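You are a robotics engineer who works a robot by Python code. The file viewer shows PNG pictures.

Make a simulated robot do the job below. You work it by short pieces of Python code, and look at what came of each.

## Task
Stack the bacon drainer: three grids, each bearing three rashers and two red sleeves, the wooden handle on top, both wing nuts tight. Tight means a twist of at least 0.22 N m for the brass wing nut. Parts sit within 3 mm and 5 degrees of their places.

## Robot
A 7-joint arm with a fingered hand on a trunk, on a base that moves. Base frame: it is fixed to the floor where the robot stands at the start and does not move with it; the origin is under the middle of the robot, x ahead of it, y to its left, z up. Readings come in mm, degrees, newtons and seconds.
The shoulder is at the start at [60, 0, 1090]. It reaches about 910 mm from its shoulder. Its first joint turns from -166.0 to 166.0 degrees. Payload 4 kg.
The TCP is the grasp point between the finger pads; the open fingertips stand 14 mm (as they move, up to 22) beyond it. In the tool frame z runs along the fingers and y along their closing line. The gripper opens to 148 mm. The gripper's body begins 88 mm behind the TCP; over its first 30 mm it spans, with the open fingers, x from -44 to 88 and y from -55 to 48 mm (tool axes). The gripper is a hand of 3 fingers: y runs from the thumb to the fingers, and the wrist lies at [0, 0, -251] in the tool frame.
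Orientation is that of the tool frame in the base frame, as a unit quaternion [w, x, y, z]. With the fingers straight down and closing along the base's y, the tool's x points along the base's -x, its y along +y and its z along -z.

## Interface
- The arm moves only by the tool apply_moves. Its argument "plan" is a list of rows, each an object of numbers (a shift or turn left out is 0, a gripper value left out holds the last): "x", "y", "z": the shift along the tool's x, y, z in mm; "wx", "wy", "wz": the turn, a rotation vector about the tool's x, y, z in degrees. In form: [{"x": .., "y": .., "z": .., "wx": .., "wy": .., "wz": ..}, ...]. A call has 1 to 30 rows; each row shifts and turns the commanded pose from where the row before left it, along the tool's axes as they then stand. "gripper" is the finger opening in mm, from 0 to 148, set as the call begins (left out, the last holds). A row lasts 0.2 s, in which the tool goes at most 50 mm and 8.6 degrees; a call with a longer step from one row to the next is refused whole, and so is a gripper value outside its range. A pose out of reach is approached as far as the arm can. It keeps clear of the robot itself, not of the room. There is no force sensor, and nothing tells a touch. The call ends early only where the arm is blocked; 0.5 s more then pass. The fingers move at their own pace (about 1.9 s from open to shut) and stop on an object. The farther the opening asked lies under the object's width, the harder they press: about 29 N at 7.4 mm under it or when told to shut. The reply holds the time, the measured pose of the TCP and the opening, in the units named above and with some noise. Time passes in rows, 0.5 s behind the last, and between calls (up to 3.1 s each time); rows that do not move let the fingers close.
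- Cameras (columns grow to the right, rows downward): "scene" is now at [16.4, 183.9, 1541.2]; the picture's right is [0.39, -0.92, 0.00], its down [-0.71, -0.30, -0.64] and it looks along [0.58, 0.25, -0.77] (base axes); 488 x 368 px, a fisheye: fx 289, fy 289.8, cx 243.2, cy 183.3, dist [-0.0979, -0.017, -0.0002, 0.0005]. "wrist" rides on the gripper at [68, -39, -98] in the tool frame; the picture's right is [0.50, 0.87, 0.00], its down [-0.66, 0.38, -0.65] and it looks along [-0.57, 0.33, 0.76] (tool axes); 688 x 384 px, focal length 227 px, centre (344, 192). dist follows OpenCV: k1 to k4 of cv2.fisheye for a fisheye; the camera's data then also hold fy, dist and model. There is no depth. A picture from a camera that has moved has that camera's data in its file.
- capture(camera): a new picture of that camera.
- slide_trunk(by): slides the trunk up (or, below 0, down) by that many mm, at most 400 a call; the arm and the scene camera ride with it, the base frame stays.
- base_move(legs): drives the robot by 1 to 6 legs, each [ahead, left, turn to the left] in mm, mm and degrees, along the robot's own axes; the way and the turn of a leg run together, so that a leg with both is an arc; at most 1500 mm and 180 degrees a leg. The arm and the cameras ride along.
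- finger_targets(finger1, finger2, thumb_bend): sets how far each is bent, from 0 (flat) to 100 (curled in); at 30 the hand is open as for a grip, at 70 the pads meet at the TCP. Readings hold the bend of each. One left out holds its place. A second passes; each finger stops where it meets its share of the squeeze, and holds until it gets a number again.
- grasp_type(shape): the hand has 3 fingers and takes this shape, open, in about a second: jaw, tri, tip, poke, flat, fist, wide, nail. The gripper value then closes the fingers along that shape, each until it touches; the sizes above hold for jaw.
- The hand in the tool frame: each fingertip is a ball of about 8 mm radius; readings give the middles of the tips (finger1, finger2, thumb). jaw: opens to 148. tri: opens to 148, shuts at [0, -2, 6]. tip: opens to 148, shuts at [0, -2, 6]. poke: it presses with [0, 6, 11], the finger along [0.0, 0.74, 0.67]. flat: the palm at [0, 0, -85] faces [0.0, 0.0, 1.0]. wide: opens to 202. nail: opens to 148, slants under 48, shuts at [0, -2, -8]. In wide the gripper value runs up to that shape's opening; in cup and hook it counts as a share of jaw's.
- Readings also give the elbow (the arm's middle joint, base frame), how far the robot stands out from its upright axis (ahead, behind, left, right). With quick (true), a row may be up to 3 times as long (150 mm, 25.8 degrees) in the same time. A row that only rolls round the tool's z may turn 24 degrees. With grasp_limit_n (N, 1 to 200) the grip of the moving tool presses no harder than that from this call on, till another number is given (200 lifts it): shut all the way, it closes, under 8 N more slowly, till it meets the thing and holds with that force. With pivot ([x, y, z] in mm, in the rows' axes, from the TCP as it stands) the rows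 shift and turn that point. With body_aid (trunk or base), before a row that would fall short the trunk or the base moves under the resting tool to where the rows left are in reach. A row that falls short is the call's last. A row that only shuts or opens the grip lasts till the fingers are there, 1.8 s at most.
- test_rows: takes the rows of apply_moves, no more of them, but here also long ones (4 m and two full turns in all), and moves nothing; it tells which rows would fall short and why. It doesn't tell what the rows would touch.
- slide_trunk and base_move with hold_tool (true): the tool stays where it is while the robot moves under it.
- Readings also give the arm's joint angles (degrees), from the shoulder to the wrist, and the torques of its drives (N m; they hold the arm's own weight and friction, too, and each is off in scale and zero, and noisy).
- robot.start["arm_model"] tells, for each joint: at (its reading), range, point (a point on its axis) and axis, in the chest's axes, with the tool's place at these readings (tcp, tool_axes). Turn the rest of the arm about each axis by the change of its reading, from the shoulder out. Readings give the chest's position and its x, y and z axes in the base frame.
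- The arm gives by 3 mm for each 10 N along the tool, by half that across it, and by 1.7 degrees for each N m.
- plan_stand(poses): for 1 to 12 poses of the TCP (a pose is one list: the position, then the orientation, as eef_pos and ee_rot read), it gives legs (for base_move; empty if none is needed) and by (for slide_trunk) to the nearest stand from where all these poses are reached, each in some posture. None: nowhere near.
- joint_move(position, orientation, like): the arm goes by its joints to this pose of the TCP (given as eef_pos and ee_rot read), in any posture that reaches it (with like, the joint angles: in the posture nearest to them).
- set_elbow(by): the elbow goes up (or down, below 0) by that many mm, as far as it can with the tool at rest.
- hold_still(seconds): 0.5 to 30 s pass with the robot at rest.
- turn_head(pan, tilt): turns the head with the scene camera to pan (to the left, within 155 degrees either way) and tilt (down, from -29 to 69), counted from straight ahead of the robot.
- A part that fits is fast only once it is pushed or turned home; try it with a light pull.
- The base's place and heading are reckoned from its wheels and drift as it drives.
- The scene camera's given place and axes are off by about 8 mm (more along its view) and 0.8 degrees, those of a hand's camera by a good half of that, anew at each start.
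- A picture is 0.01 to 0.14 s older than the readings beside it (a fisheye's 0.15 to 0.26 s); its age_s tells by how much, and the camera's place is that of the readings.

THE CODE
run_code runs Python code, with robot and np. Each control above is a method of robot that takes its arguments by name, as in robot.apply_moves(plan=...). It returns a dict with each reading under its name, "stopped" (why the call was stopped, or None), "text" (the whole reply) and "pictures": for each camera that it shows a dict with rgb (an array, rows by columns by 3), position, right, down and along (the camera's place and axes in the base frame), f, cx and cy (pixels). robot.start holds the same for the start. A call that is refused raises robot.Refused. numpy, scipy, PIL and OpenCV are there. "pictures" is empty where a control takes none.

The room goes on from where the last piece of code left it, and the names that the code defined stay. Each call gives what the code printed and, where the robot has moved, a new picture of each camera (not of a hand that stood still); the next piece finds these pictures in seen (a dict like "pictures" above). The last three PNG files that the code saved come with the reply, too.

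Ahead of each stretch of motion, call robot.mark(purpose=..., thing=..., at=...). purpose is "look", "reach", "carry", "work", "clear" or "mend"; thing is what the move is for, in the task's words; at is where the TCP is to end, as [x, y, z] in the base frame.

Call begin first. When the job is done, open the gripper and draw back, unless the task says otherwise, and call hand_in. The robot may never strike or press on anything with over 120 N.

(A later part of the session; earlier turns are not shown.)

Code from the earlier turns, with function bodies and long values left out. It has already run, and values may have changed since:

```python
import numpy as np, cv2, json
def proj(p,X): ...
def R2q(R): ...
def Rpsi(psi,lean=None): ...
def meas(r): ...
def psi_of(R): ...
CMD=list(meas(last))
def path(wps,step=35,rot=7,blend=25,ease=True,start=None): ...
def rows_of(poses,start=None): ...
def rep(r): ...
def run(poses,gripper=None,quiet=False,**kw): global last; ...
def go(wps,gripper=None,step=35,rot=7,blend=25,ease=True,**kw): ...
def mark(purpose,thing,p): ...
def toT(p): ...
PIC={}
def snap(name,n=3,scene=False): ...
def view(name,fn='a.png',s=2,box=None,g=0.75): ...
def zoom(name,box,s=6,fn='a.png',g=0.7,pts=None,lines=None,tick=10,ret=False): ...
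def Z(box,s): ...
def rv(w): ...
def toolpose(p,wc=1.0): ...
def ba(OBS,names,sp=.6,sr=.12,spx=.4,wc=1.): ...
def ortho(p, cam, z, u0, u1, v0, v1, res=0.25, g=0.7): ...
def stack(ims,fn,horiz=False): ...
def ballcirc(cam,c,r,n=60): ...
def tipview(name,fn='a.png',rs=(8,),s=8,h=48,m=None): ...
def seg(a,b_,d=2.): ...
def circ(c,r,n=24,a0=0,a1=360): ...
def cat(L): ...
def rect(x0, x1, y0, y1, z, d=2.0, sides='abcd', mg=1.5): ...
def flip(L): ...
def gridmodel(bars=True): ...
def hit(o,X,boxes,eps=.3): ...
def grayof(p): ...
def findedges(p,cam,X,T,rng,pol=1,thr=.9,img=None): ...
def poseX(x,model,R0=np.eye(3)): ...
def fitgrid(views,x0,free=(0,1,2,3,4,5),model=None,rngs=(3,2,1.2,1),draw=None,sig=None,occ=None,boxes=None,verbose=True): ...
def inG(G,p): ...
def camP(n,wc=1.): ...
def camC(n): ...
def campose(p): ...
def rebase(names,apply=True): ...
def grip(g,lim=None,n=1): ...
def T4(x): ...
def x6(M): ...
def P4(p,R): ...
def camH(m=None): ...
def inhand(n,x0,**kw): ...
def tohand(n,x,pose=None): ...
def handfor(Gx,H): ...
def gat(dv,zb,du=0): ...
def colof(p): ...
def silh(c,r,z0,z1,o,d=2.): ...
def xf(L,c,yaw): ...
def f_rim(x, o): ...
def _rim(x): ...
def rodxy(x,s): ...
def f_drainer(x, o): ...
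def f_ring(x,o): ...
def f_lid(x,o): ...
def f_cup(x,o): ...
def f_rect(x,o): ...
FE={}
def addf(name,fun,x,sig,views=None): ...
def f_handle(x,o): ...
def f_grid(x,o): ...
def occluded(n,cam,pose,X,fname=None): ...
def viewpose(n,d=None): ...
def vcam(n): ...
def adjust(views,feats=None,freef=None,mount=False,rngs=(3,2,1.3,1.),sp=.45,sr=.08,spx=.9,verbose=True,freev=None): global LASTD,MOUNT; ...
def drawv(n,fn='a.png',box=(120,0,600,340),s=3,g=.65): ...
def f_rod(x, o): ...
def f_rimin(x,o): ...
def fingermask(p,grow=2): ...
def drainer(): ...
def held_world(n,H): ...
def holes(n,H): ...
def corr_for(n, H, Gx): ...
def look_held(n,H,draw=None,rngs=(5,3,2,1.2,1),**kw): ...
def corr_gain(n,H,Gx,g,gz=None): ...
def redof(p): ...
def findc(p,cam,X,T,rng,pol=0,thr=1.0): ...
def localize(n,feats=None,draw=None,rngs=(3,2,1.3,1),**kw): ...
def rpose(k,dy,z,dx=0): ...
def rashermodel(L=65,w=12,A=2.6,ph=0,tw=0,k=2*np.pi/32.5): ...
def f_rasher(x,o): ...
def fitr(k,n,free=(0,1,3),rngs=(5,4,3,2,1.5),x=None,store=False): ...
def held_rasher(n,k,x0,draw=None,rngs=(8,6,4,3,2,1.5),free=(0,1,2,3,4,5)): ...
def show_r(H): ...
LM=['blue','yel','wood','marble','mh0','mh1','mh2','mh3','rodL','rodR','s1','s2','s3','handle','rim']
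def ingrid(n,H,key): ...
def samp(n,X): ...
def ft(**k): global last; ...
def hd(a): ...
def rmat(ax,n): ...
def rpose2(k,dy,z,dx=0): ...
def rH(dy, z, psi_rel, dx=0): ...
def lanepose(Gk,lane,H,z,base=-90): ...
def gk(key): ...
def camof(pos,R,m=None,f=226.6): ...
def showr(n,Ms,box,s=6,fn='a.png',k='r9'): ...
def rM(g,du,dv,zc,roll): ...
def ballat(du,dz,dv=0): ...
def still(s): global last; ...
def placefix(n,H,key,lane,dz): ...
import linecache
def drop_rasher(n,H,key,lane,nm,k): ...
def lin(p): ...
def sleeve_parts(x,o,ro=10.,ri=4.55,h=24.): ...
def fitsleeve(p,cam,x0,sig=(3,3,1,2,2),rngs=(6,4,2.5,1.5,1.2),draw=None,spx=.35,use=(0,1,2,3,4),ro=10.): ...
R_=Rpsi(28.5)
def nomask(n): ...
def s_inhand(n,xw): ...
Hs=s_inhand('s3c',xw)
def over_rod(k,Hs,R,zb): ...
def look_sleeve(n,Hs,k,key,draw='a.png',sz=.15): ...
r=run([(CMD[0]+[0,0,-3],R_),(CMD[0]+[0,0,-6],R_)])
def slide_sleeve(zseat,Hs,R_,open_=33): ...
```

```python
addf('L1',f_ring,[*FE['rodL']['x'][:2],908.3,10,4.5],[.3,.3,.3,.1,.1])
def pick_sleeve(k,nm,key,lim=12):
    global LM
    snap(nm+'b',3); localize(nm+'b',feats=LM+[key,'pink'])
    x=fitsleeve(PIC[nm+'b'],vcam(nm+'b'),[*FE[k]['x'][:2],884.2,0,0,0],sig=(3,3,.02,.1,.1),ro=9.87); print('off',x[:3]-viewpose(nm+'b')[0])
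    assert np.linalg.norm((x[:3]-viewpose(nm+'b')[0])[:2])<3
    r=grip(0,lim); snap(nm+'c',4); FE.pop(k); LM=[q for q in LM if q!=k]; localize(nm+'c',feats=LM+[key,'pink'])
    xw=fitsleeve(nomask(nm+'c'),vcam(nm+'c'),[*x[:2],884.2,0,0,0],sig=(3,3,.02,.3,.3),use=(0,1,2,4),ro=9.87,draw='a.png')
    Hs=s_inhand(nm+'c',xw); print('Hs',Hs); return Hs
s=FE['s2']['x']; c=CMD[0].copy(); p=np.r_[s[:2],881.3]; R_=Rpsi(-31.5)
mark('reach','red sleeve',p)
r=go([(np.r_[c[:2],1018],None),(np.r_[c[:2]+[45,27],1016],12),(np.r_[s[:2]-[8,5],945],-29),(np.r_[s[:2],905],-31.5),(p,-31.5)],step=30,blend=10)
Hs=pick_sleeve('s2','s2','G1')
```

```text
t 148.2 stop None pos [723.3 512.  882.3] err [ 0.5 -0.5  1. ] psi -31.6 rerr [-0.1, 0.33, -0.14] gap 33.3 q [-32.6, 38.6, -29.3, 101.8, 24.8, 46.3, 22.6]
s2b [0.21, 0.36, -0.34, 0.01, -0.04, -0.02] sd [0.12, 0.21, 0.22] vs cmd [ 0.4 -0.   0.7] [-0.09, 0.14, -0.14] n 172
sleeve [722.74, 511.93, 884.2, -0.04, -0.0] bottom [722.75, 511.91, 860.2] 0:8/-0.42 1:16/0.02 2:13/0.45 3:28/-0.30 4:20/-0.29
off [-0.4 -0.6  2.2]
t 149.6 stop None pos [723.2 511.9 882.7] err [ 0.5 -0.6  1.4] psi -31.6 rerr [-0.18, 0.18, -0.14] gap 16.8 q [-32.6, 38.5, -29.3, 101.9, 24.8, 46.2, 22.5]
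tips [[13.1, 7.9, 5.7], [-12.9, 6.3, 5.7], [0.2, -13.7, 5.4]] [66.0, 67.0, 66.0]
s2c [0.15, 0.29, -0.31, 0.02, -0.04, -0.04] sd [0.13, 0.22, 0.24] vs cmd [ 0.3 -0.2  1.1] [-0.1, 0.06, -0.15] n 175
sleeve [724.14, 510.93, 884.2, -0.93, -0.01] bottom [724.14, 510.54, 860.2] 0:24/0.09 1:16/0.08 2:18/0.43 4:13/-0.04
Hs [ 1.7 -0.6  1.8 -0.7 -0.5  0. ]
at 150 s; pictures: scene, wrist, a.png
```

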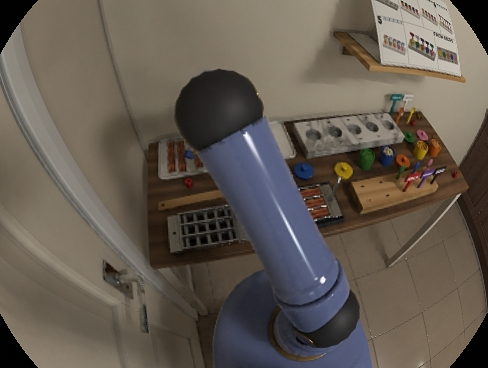

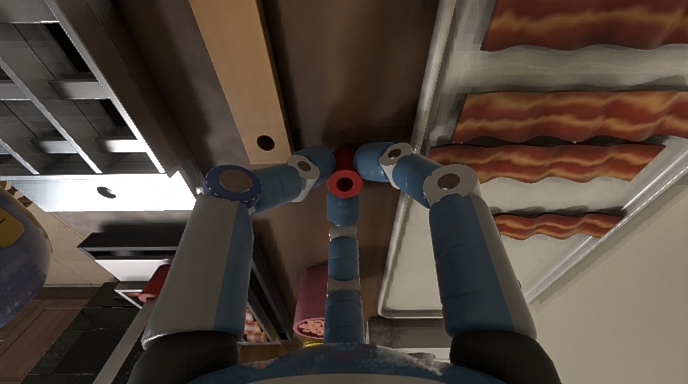

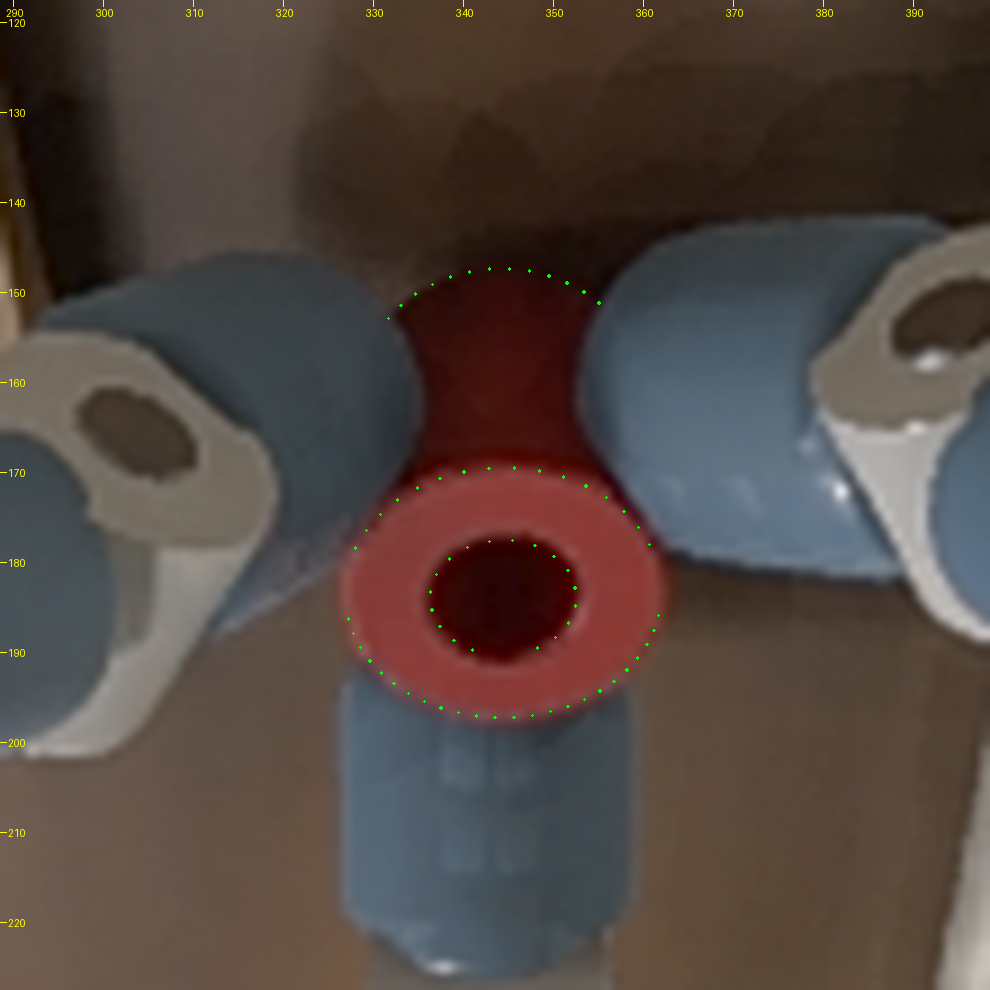

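```python
def look_sleeve(n,Hs,k,key,draw='a.png',sz=.05,st=.5):
    snap(n,5); PIC[n]['held']=[('sleeve',Hs)]
    H2=fitsleeve(nomask(n),camH(),Hs,sig=(2,2,sz,st,st),use=(0,1,2,4),rngs=(3,2,1.5,1.2),ro=9.9)
    localize(n,feats=LM+[key,'pink'],rngs=(3,2,1.3,1)); M=held_world(n,H2); bot=(M@[0,0,-24,1])[:3]
    print('bottom-rod',np.round(bot-FE[k]['x'][:3],2).tolist(),'tilt',np.round(np.degrees(M[:2,2]),2).tolist())
    if draw:
        cam=vcam(n); rx=FE[k]['x']; q=np.vstack([proj(cam,f_rod(rx,cam['position'])[0])]+[proj(camH(),P[0][0]) for P in sleeve_parts(H2,camH()['position'])])
        zoom(n,(293,80,393,205),8,draw,pts=q)
    return H2,bot-FE[k]['x'][:3]
Hs[:3]=[1.6,-.45,2.0]; Hs[3:5]*=.6
p=over_rod('rodR',Hs,R_,FE['rodR']['x'][2]+3.5); print(p)
mark('carry','red sleeve',over_rod('rodR',Hs,R_,886))
c=CMD[0].copy()
r=go([(c+[0,-2,50],None),((685,440,1015),None),(p+[12,22,16],None),(p+[0,0,7],None),(p,None)],step=34,blend=12)
H2,e=look_sleeve('s2d',Hs,'rodR','G1')
```

```text
[ 575.8  251.9 1014.8]
t 152.8 stop None pos [ 574.4  250.6 1015.8] err [-1.4 -1.3  1. ] psi -31.6 rerr [0.21, -0.29, -0.05] gap 15.8 q [-16.7, 9.6, -50.0, 118.2, 9.1, 55.9, -6.8]
sleeve [1.36, -0.33, 2.0, -0.57, -0.49] bottom [1.57, -0.57, -22.0] 0:24/-0.17 1:16/-0.17 2:20/0.45 4:13/-0.17
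s2d [-0.65, -0.12, -0.09, -0.04, 0.02, -0.1] sd [0.11, 0.18, 0.21] vs cmd [-1.4 -0.9  0.2] [0.09, -0.14, -0.13] n 736
bottom-rod [-1.47, -0.71, 3.73] tilt [-0.26, 0.65]
at 153 s; pictures: scene, wrist, a.png
```

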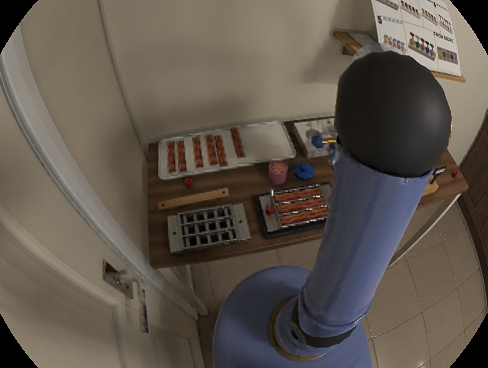

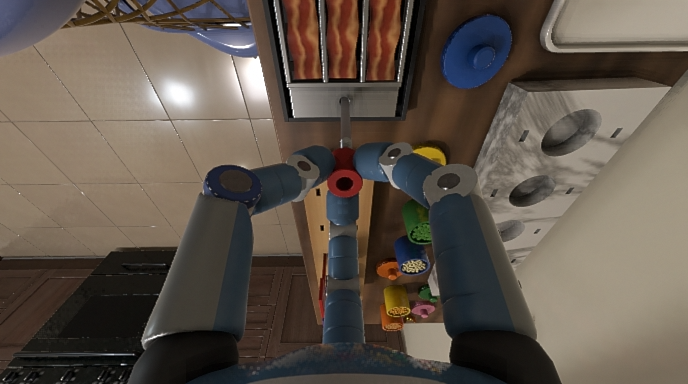

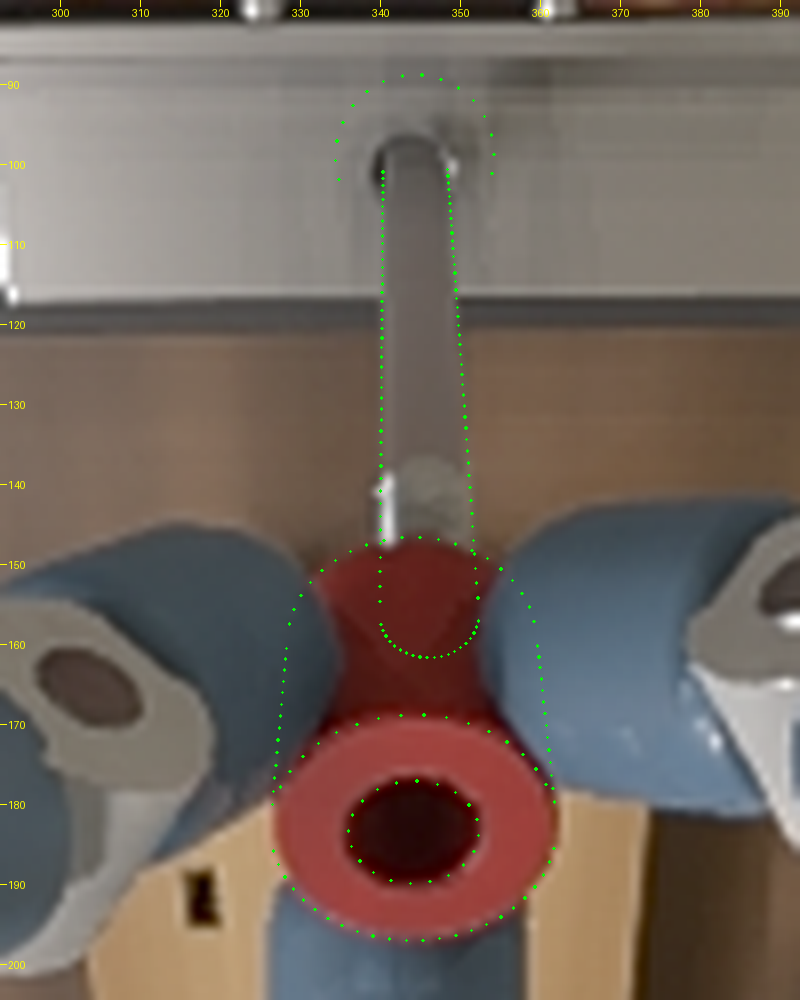

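```python
r=run([(CMD[0]+[.85,.45,-2.8],R_)])
H2,e=look_sleeve('s2e',Hs,'rodR','G1')
```

```text
t 153.4 stop None pos [ 577.3  252.5 1012.9] err [0.7 0.1 0.9] psi -31.6 rerr [0.07, -0.22, -0.05] gap 15.8 q [-16.6, 10.0, -49.8, 118.3, 9.4, 55.6, -6.8]
sleeve [1.36, -0.43, 2.0, -0.57, -0.76] bottom [1.68, -0.67, -22.0] 0:24/-0.17 1:16/-0.05 2:20/0.45 4:13/-0.08
s2e [-0.61, 0.26, -0.3, -0.0, 0.03, -0.09] sd [0.12, 0.18, 0.21] vs cmd [-0.6  0.1  0.7] [0.02, -0.08, -0.14] n 709
bottom-rod [0.22, 0.55, 1.44] tilt [-0.43, 0.87]
at 153 s; pictures: scene, wrist, a.png
```

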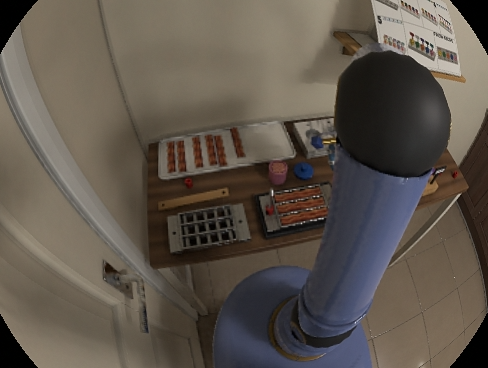

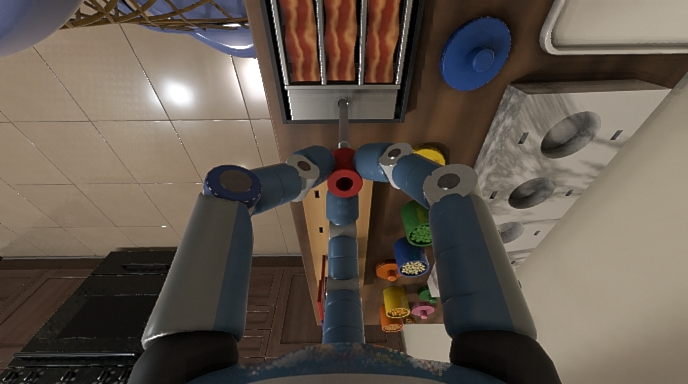

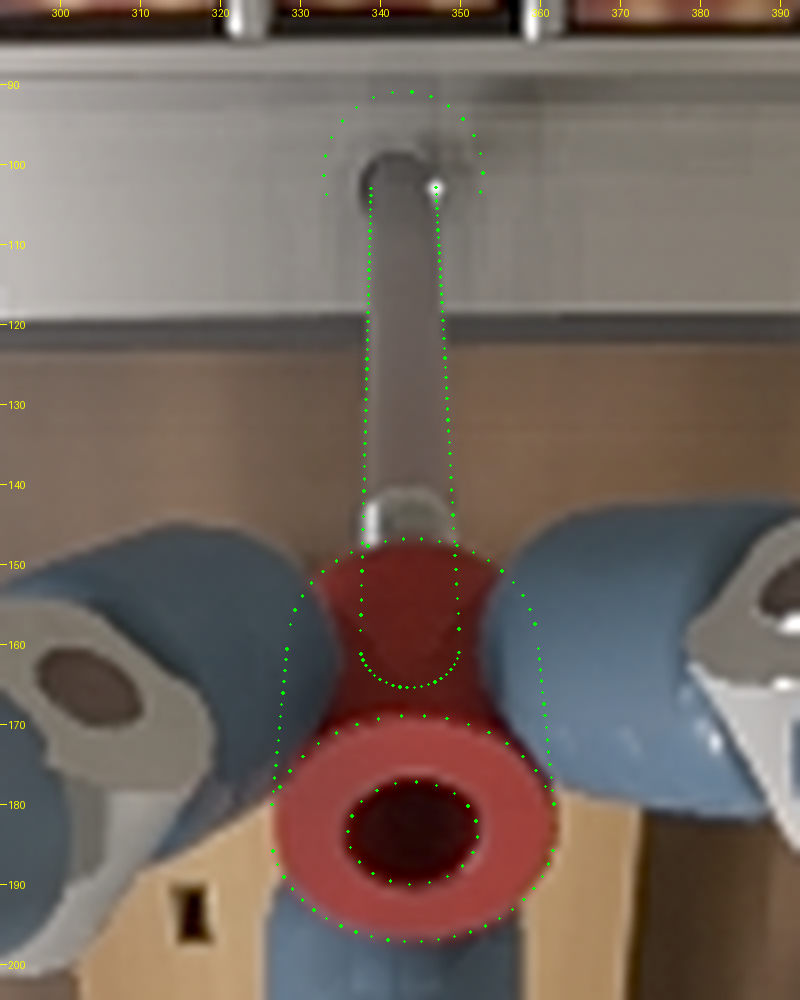

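```python
r=run([(CMD[0]+[-.05,-.2,-3],R_),(CMD[0]+[-.05,-.2,-6],R_)]); print(r['fingertips'],r['joint torques'])
H2,e=look_sleeve('s2f',Hs,'rodR','G1')
```

```text
t 154.0 stop None pos [ 575.9  252.9 1007.3] err [-0.7  0.7  1.3] psi -31.6 rerr [0.18, -0.18, -0.05] gap 15.9 q [-16.2, 10.7, -49.6, 118.7, 10.1, 54.7, -7.5]
[[13.5, 6.4, 5.0], [-12.9, 6.3, 5.7], [0.2, -13.7, 5.4]] [-0.17, -7.22, -0.8, -5.43, 0.16, 0.03, 0.06]
sleeve [1.44, -0.48, 2.0, -1.1, -1.0] bottom [1.86, -0.95, -22.0] 0:24/-0.16 1:16/-0.08 2:19/0.48 4:13/-0.18
s2f [-0.23, -0.25, -0.12, -0.06, 0.01, -0.09] sd [0.11, 0.17, 0.2] vs cmd [-0.7  0.   0.9] [0.06, -0.09, -0.12] n 733
bottom-rod [0.04, -0.07, -4.38] tilt [-0.36, 1.4]
at 154 s; pictures: scene, wrist, a.png
```

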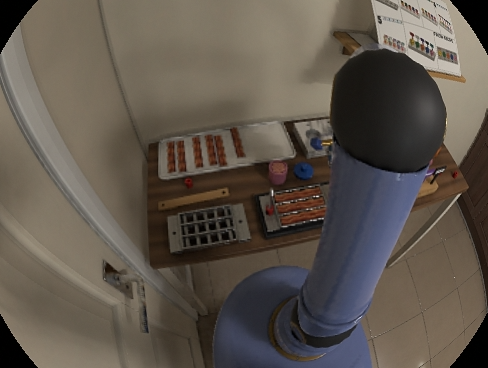

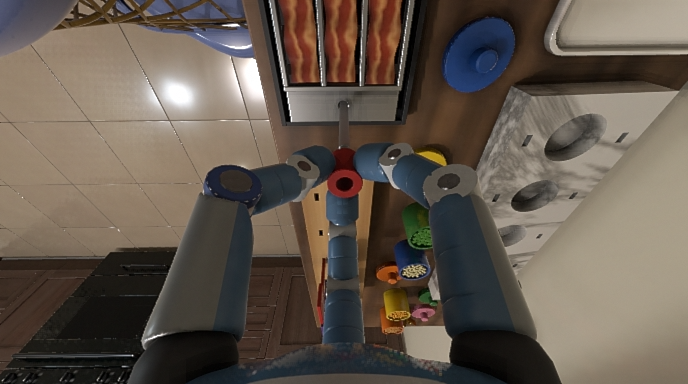

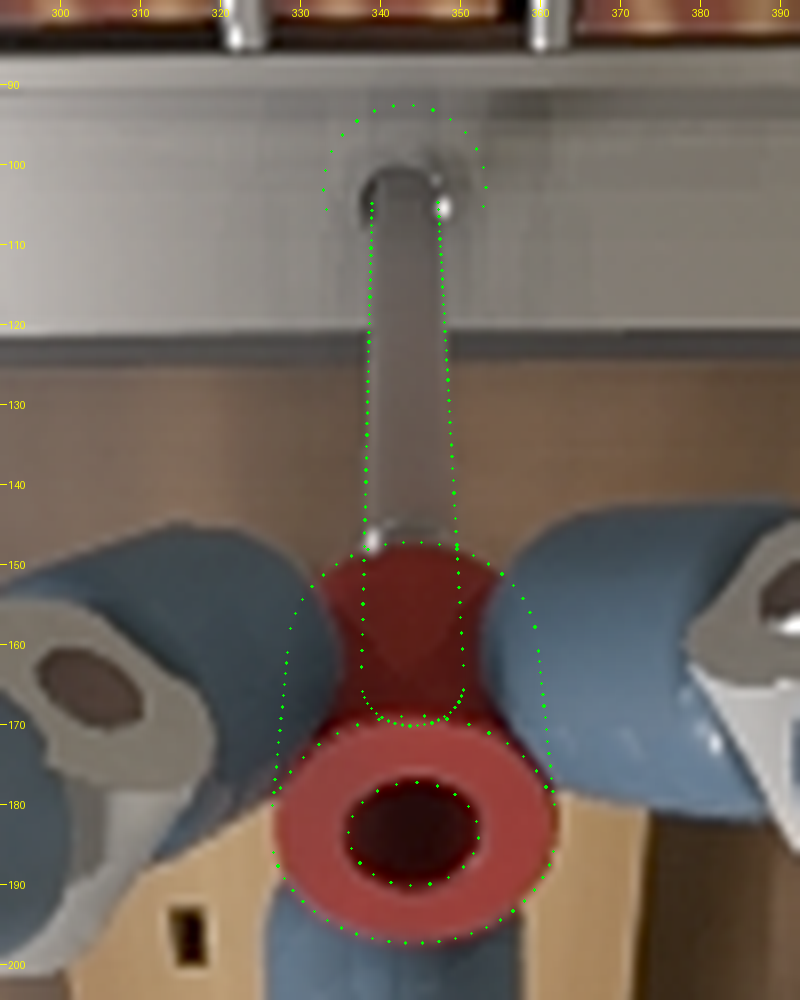

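```python
slide_sleeve(884.4,Hs,R_)
snap('s2g',3); localize('s2g',feats=LM+['G1','pink'])
x=fitsleeve(nomask('s2g'),vcam('s2g'),[*FE['rodR']['x'][:2],908.4,0,0,0],sig=(.2,.2,3,.2,.2),use=(0,1,2,4),ro=9.87,draw='a.png')
addf('R1',f_ring,[*FE['rodR']['x'][:2],908.3,10,4.5],[.3,.3,.3,.1,.1])
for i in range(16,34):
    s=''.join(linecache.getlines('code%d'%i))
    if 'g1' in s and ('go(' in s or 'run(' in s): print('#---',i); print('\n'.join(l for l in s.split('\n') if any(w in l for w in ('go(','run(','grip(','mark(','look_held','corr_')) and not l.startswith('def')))
```

```text
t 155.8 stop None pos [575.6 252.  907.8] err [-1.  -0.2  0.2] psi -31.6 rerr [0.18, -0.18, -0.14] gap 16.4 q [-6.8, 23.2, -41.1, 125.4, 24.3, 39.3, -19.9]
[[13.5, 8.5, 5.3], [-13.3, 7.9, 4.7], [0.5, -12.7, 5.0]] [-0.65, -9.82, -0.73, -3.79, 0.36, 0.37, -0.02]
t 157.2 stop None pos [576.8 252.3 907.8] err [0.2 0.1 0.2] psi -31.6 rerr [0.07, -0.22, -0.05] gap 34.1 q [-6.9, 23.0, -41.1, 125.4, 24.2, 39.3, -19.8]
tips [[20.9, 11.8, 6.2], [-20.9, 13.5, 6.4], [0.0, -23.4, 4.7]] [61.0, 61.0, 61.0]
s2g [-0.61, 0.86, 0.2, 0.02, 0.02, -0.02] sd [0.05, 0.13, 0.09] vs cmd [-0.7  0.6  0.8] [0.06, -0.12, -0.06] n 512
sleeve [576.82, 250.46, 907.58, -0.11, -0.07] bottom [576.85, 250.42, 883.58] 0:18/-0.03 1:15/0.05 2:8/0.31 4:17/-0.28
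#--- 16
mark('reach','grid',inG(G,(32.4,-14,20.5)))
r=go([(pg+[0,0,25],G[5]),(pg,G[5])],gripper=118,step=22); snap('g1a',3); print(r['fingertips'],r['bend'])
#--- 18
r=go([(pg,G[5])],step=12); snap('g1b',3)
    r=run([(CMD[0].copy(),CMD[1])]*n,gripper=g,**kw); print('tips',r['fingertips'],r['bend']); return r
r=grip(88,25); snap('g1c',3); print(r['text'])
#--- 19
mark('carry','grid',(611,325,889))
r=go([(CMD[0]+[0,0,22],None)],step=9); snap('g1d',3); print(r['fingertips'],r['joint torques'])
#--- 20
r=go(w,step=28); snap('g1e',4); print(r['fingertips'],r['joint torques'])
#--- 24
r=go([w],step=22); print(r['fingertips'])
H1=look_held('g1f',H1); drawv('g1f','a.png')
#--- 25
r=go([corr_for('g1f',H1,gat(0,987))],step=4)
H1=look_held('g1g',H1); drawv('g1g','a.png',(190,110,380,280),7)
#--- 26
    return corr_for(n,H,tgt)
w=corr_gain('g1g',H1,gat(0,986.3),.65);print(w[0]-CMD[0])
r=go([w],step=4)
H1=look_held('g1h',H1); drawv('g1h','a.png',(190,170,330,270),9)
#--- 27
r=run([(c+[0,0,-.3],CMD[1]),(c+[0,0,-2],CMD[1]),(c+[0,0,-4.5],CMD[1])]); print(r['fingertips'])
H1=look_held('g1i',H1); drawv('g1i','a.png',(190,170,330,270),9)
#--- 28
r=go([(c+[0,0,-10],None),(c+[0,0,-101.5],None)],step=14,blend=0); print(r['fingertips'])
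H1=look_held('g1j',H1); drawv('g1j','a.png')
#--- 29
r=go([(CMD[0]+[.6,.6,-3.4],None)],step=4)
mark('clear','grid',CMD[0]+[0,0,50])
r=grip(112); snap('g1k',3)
at 157 s; pictures: scene, wrist, a.png
```

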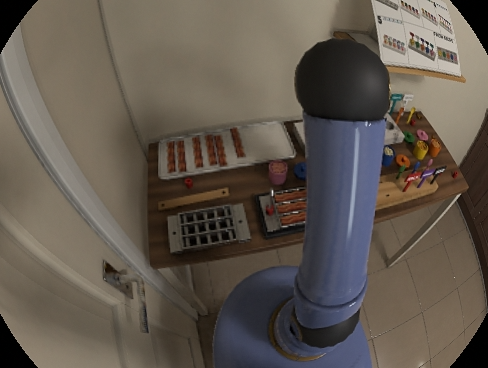

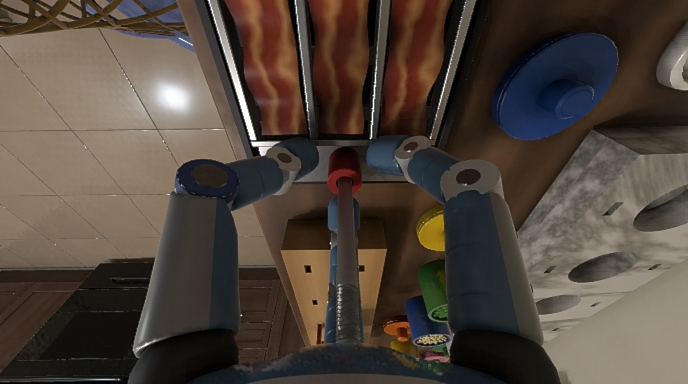

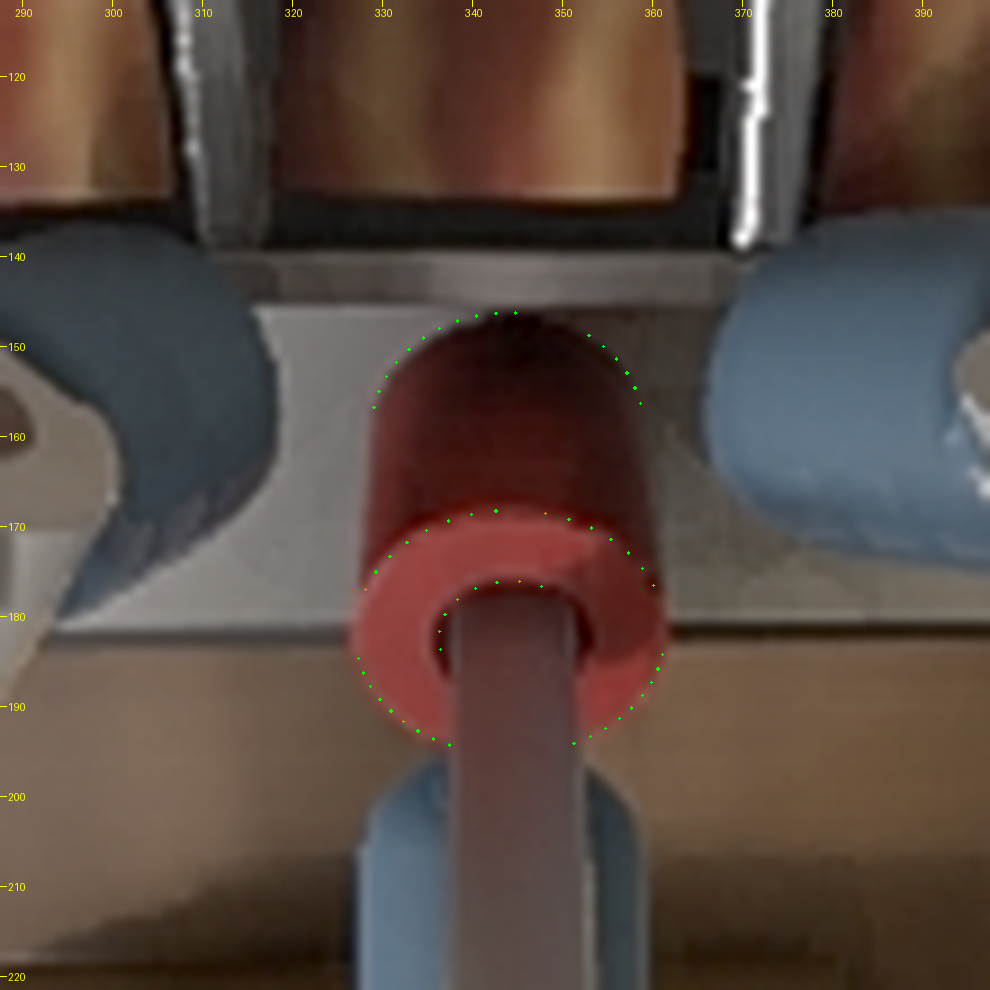

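```python
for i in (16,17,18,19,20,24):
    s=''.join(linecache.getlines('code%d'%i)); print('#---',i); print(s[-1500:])
for n in ['g1a','g1b','g1c','g1d','g1e','g1f','g1j','g1k']:
    p=PIC[n]; print(n,np.round(p['tcp'],1),'cmd',np.round(p['cmd'][0],1),p['tips'].tolist())
G=fitgrid([(PIC[n],vcam(n)) for n in ('s3g','s3d','s2b')],[577.4,591,872.4,0,0,-.8],free=(0,1,2,5),rngs=(5,3,2,1.2,1))
stack([zoom(n,(100,0,600,340),2,ret=True) for n in ('g1b','g1d')],'a.png')
```

```text
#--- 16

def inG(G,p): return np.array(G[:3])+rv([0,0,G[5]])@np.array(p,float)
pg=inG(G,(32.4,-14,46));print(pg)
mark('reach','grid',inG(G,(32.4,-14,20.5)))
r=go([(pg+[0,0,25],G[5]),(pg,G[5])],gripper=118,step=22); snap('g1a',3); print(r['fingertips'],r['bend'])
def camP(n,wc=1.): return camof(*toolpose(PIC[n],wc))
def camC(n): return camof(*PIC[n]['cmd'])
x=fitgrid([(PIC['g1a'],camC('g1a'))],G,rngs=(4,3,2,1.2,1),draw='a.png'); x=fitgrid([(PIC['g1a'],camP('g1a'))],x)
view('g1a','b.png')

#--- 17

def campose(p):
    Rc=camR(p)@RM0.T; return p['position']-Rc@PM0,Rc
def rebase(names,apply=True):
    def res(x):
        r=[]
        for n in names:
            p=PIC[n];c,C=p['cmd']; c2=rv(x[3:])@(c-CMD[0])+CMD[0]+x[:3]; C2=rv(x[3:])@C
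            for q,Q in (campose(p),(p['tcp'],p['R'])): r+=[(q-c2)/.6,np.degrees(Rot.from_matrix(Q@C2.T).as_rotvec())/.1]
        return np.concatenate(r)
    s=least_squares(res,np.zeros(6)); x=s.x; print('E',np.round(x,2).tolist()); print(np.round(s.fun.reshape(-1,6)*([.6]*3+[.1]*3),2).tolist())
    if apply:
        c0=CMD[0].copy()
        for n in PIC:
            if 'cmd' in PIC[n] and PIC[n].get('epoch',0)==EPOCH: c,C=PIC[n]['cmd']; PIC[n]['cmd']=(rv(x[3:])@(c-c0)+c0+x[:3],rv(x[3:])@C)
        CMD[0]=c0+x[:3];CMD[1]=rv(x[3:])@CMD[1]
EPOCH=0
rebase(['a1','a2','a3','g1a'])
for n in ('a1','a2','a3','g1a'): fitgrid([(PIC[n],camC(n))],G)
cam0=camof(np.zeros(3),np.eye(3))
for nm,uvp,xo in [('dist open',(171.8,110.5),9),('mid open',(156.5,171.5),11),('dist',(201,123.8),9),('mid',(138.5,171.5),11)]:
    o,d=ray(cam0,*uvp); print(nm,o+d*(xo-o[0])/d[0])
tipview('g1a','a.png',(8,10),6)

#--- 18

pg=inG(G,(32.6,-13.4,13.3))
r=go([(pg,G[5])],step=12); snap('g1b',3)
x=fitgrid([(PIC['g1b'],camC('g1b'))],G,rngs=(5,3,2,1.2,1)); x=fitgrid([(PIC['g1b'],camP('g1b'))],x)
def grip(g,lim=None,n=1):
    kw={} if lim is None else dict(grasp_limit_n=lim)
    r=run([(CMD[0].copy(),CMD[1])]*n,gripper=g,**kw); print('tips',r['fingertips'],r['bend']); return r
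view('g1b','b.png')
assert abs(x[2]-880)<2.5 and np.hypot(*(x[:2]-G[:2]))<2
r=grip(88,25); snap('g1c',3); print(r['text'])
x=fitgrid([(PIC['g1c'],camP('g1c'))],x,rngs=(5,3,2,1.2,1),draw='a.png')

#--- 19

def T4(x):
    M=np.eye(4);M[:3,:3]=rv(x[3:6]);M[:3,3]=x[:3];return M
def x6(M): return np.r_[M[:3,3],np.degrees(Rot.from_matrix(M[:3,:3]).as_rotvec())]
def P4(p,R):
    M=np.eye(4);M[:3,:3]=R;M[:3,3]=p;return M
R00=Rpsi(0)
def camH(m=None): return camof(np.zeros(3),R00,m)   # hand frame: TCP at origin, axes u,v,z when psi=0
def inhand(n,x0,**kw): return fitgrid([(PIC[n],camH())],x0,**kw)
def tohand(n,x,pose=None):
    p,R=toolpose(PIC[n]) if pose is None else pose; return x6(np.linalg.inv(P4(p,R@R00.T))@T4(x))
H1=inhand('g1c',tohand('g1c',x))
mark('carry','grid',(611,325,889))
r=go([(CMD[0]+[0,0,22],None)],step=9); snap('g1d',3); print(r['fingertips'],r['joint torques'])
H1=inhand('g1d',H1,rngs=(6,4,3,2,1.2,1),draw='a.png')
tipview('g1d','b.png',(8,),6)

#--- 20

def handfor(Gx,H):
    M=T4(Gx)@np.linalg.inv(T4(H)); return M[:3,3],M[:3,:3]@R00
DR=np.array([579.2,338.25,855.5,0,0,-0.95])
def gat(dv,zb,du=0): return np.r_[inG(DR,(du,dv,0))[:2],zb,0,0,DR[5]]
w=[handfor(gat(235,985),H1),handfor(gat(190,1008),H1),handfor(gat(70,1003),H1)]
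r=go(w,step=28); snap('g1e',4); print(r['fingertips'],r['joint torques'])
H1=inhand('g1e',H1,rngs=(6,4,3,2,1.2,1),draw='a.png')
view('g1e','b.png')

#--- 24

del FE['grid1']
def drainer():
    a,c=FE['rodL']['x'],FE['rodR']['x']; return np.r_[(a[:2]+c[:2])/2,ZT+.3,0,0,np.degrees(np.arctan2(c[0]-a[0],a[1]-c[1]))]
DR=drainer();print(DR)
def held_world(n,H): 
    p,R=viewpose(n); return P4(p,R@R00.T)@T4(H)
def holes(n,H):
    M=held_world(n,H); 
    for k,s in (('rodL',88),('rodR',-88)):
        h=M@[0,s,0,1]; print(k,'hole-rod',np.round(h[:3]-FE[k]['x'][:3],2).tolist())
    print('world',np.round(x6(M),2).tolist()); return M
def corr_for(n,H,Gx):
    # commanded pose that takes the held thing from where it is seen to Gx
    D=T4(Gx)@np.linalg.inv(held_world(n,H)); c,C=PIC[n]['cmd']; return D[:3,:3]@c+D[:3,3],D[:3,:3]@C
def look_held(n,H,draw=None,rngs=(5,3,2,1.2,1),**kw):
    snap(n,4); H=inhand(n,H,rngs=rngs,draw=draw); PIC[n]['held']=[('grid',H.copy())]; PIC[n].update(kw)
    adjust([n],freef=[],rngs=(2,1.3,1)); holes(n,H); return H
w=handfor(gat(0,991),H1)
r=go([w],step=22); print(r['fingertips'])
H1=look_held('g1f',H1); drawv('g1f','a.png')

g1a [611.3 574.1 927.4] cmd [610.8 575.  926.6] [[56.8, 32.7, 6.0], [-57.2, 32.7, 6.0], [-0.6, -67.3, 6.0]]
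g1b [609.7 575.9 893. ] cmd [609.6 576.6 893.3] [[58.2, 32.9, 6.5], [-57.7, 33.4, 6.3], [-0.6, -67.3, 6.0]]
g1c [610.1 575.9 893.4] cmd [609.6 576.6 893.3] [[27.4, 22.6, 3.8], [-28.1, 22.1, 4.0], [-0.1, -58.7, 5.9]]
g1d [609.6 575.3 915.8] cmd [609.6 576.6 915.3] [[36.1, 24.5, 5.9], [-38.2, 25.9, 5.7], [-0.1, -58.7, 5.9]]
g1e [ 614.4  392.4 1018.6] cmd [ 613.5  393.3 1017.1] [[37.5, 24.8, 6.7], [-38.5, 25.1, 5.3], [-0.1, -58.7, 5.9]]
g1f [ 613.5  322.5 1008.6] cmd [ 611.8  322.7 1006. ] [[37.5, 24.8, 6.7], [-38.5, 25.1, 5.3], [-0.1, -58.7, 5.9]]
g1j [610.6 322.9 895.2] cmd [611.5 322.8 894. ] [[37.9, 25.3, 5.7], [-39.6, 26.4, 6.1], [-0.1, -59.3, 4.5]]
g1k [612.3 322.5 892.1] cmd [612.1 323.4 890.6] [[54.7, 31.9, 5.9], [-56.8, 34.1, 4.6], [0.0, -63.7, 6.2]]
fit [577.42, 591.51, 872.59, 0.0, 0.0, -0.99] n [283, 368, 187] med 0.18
at 157 s; pictures: a.png
```

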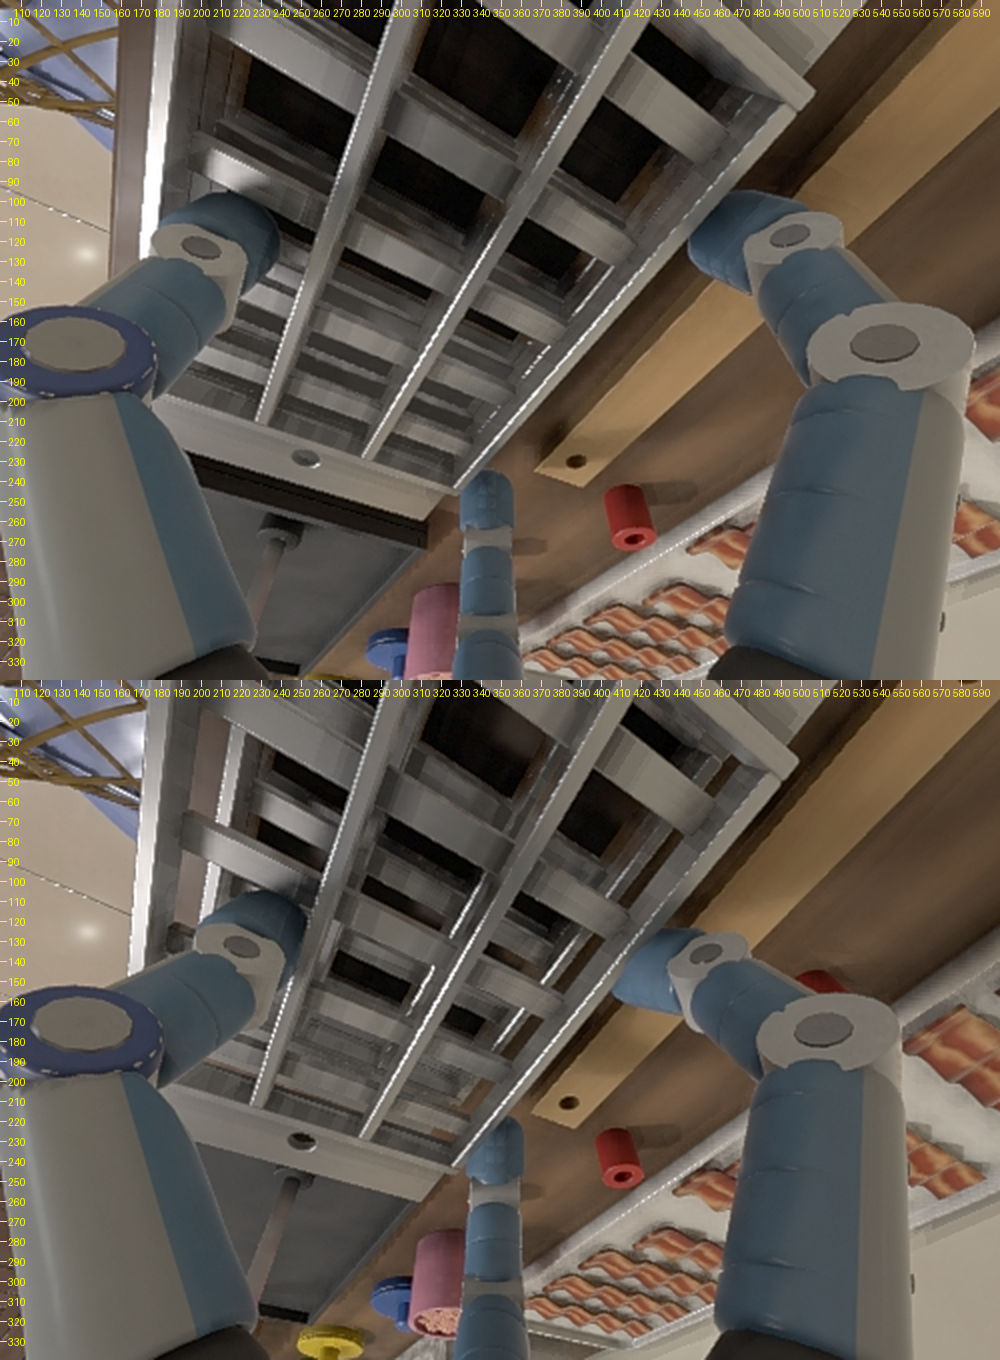

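```python
G[2]=872.4
pg=inG(G,(32.6,-14,40)); c=CMD[0].copy()
mark('reach','grid',inG(G,(32.6,-14,10.5)))
r=go([(np.r_[c[:2],1020],None),((596,340,1026),-20),((612,480,1018),-4),(pg+[0,-8,30],G[5]),(pg,G[5])],gripper=118,step=34,blend=12); snap('g2a',3); print(r['fingertips'])
localize('g2a',feats=LM+['G1','pink','L1'])
G2p=fitgrid([(PIC['g2a'],vcam('g2a'))],G,free=(0,1,2,5),rngs=(4,3,2,1.2,1),draw='a.png')
```

```text
t 160.9 stop None pos [610.3 575.8 913.2] err [ 0.5 -1.2  0.8] psi -1.0 rerr [0.03, -0.25, -0.03] gap 115.2 q [-44.1, 21.3, -24.1, 121.6, 13.3, 39.4, 12.0]
[[57.4, 32.8, 5.9], [-58.0, 33.6, 5.6], [0.0, -66.4, 6.1]]
g2a [0.17, -0.3, 0.26, -0.01, -0.05, -0.05] sd [0.19, 0.24, 0.23] vs cmd [ 0.3 -0.9  1.1] [-0.0, -0.22, -0.1] n 331
fit [577.3, 591.38, 872.45, 0.0, 0.0, -0.98] n [628] med 0.14
at 161 s; pictures: scene, wrist, a.png
```

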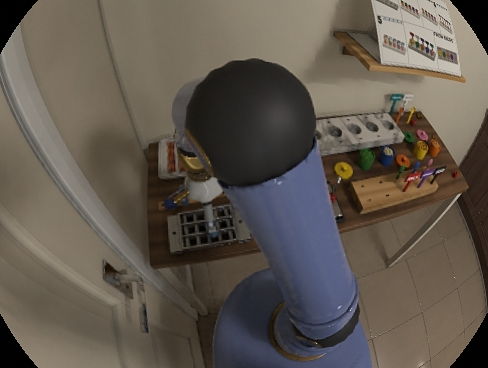

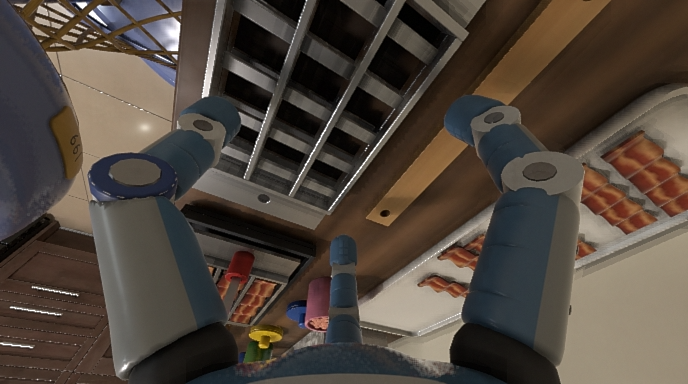

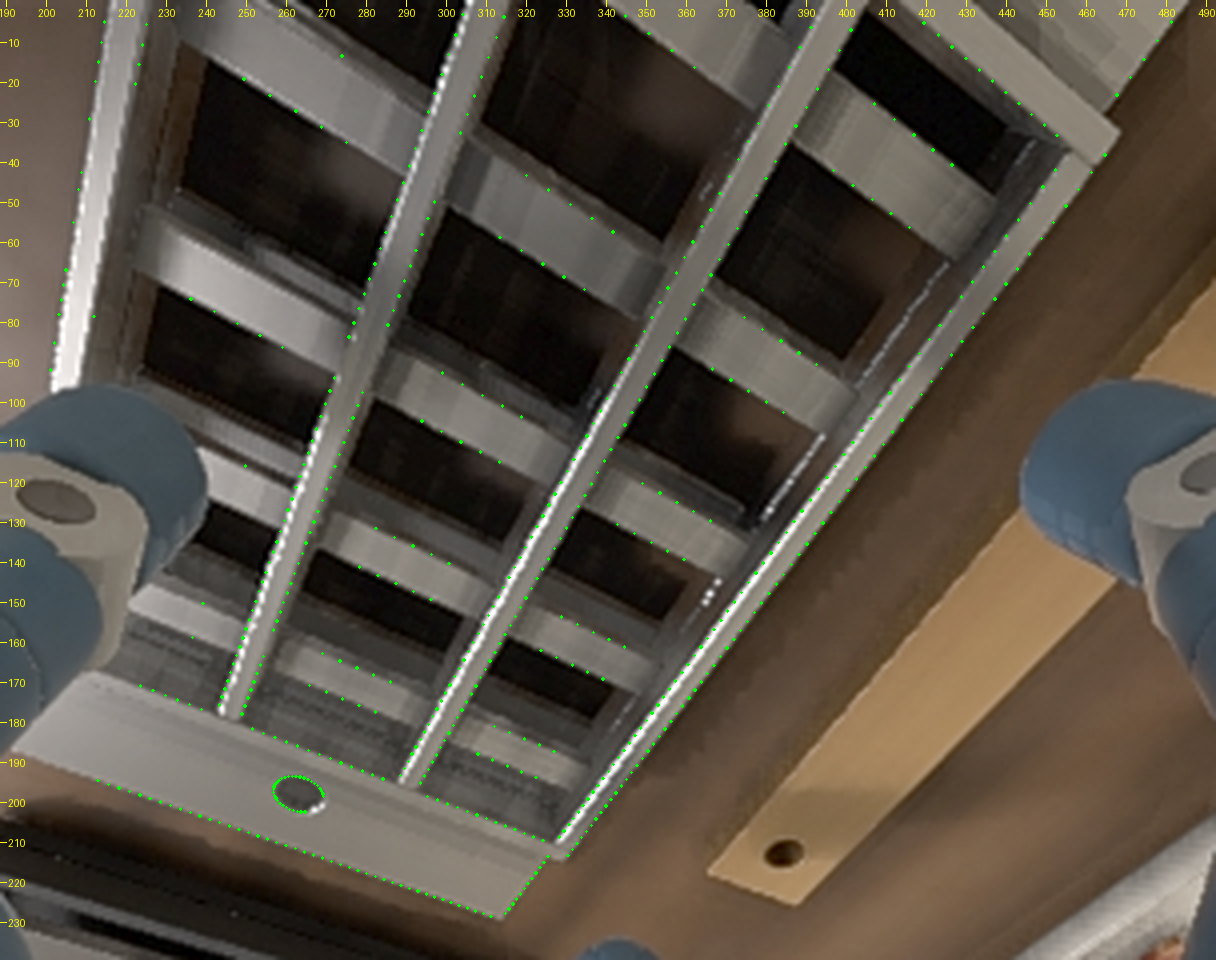

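```python
G=G2p; pg=inG(G,(32.6,-14,10.5))-[.2,-.7,.9]
r=go([(pg,G[5])],step=12); snap('g2b',3); localize('g2b',feats=LM+['pink'])
x=fitgrid([(PIC['g2b'],vcam('g2b'))],G,rngs=(5,3,2,1.2,1)); print(viewpose('g2b')[0]-inG(G,(32.6,-14,10.5)))
assert abs(x[2]-872.4)<1.5 and np.hypot(*(x[:2]-G[:2]))<2
r=grip(88,25); snap('g2c',3)
H=inhand('g2c',tohand('g2c',x),rngs=(5,3,2,1.2,1))
mark('carry','grid',(611,325,919))
r=go([(CMD[0]+[0,0,22],None)],step=9); snap('g2d',3); print(r['fingertips'],r['joint torques'])
H=inhand('g2d',H,rngs=(6,4,3,2,1.2,1),draw='a.png')
```

```text
t 162.1 stop None pos [610.4 578.1 884.8] err [0.9 0.6 2.8] psi -1.0 rerr [0.03, -0.25, -0.04] gap 115.2 q [-42.2, 25.2, -21.9, 122.4, 16.0, 34.8, 9.8]
g2b [0.23, -0.1, 0.48, 0.04, -0.04, -0.04] sd [0.15, 0.18, 0.16] vs cmd [ 0.9 -0.2  2. ] [0.06, -0.21, -0.1] n 169
fit [577.17, 591.4, 872.37, -0.11, -0.25, -1.0] n [577] med 0.14
[0.7 0.5 1.1]
t 163.4 stop None pos [610.8 578.1 884.8] err [1.4 0.6 2.8] psi -1.0 rerr [0.03, -0.25, -0.04] gap 77.7 q [-42.1, 25.3, -21.8, 122.3, 16.1, 34.9, 9.7]
tips [[26.0, 25.4, 3.7], [-26.9, 24.4, 3.7], [0.5, -56.9, 5.6]] [56.0, 55.0, 44.0]
fit [-32.93, 13.18, -11.26, -0.16, -0.34, -0.04] n [515] med 0.13
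t 164.7 stop None pos [609.1 576.7 906.8] err [-0.3 -0.9  2.8] psi -1.2 rerr [0.0, 0.0, -0.2] gap 88.6 q [-43.3, 22.3, -23.2, 121.6, 13.9, 38.5, 11.6]
[[39.7, 27.5, 5.9], [-41.0, 26.6, 5.5], [0.5, -56.9, 5.6]] [0.38, -10.93, -1.2, -5.37, 0.07, 0.04, 0.02]
fit [-32.18, 13.01, -12.53, -2.42, 0.8, 0.04] n [498] med 0.14
at 165 s; pictures: scene, wrist, a.png
```

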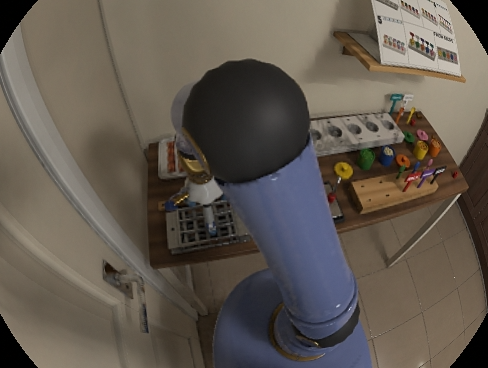

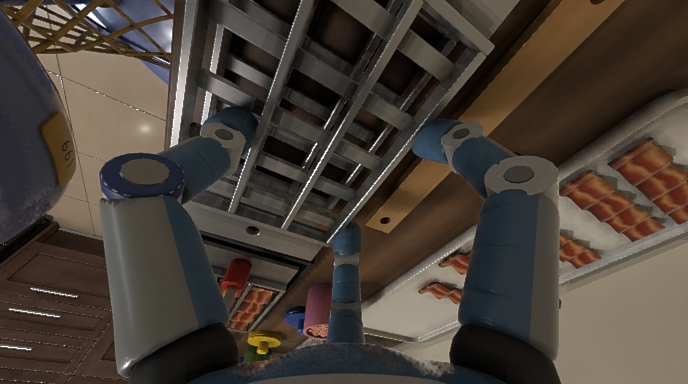

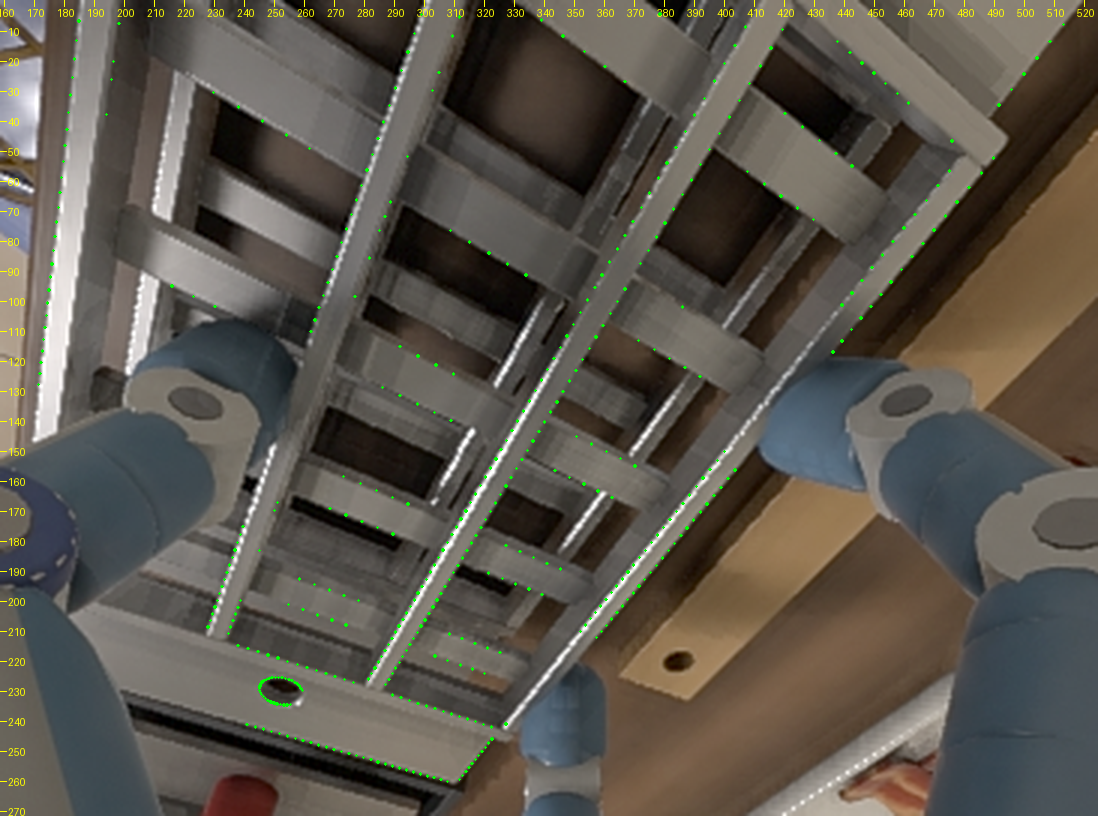

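```python
w=[handfor(gat(240,985),H),handfor(gat(200,1014),H),handfor(gat(60,1008),H),handfor(gat(4,999),H),handfor(gat(0,993.5),H)]
r=go(w,step=28,blend=14); print(r['fingertips'])
FE['G1']['views']=None
H=look_held('g2e',H); drawv('g2e','a.png')
```

```text
t 168.0 stop None pos [ 610.2  324.5 1007.7] err [-0.4  0.3  1.8] psi -1.6 rerr [0.01, 0.09, -0.27] gap 88.9 q [-21.3, 10.4, -43.2, 118.2, 11.9, 54.9, -27.1]
[[40.7, 25.9, 6.4], [-41.0, 26.6, 5.5], [0.5, -56.9, 5.6]]
fit [-32.26, 13.0, -13.1, -2.78, 0.58, 0.3] n [398] med 0.14
g2e [-0.15, -0.11, -0.09, 0.09, -0.07, -0.07] sd [0.12, 0.18, 0.19] vs cmd [-0.6 -0.1  1. ] [0.12, -0.05, -0.25] n 593
rodL hole-rod [-0.62, 0.11, 4.52]
rodR hole-rod [-0.62, 0.1, 4.99]
world [578.28, 338.59, 993.91, -0.25, -0.27, -1.28]
at 168 s; pictures: scene, wrist, a.png
```

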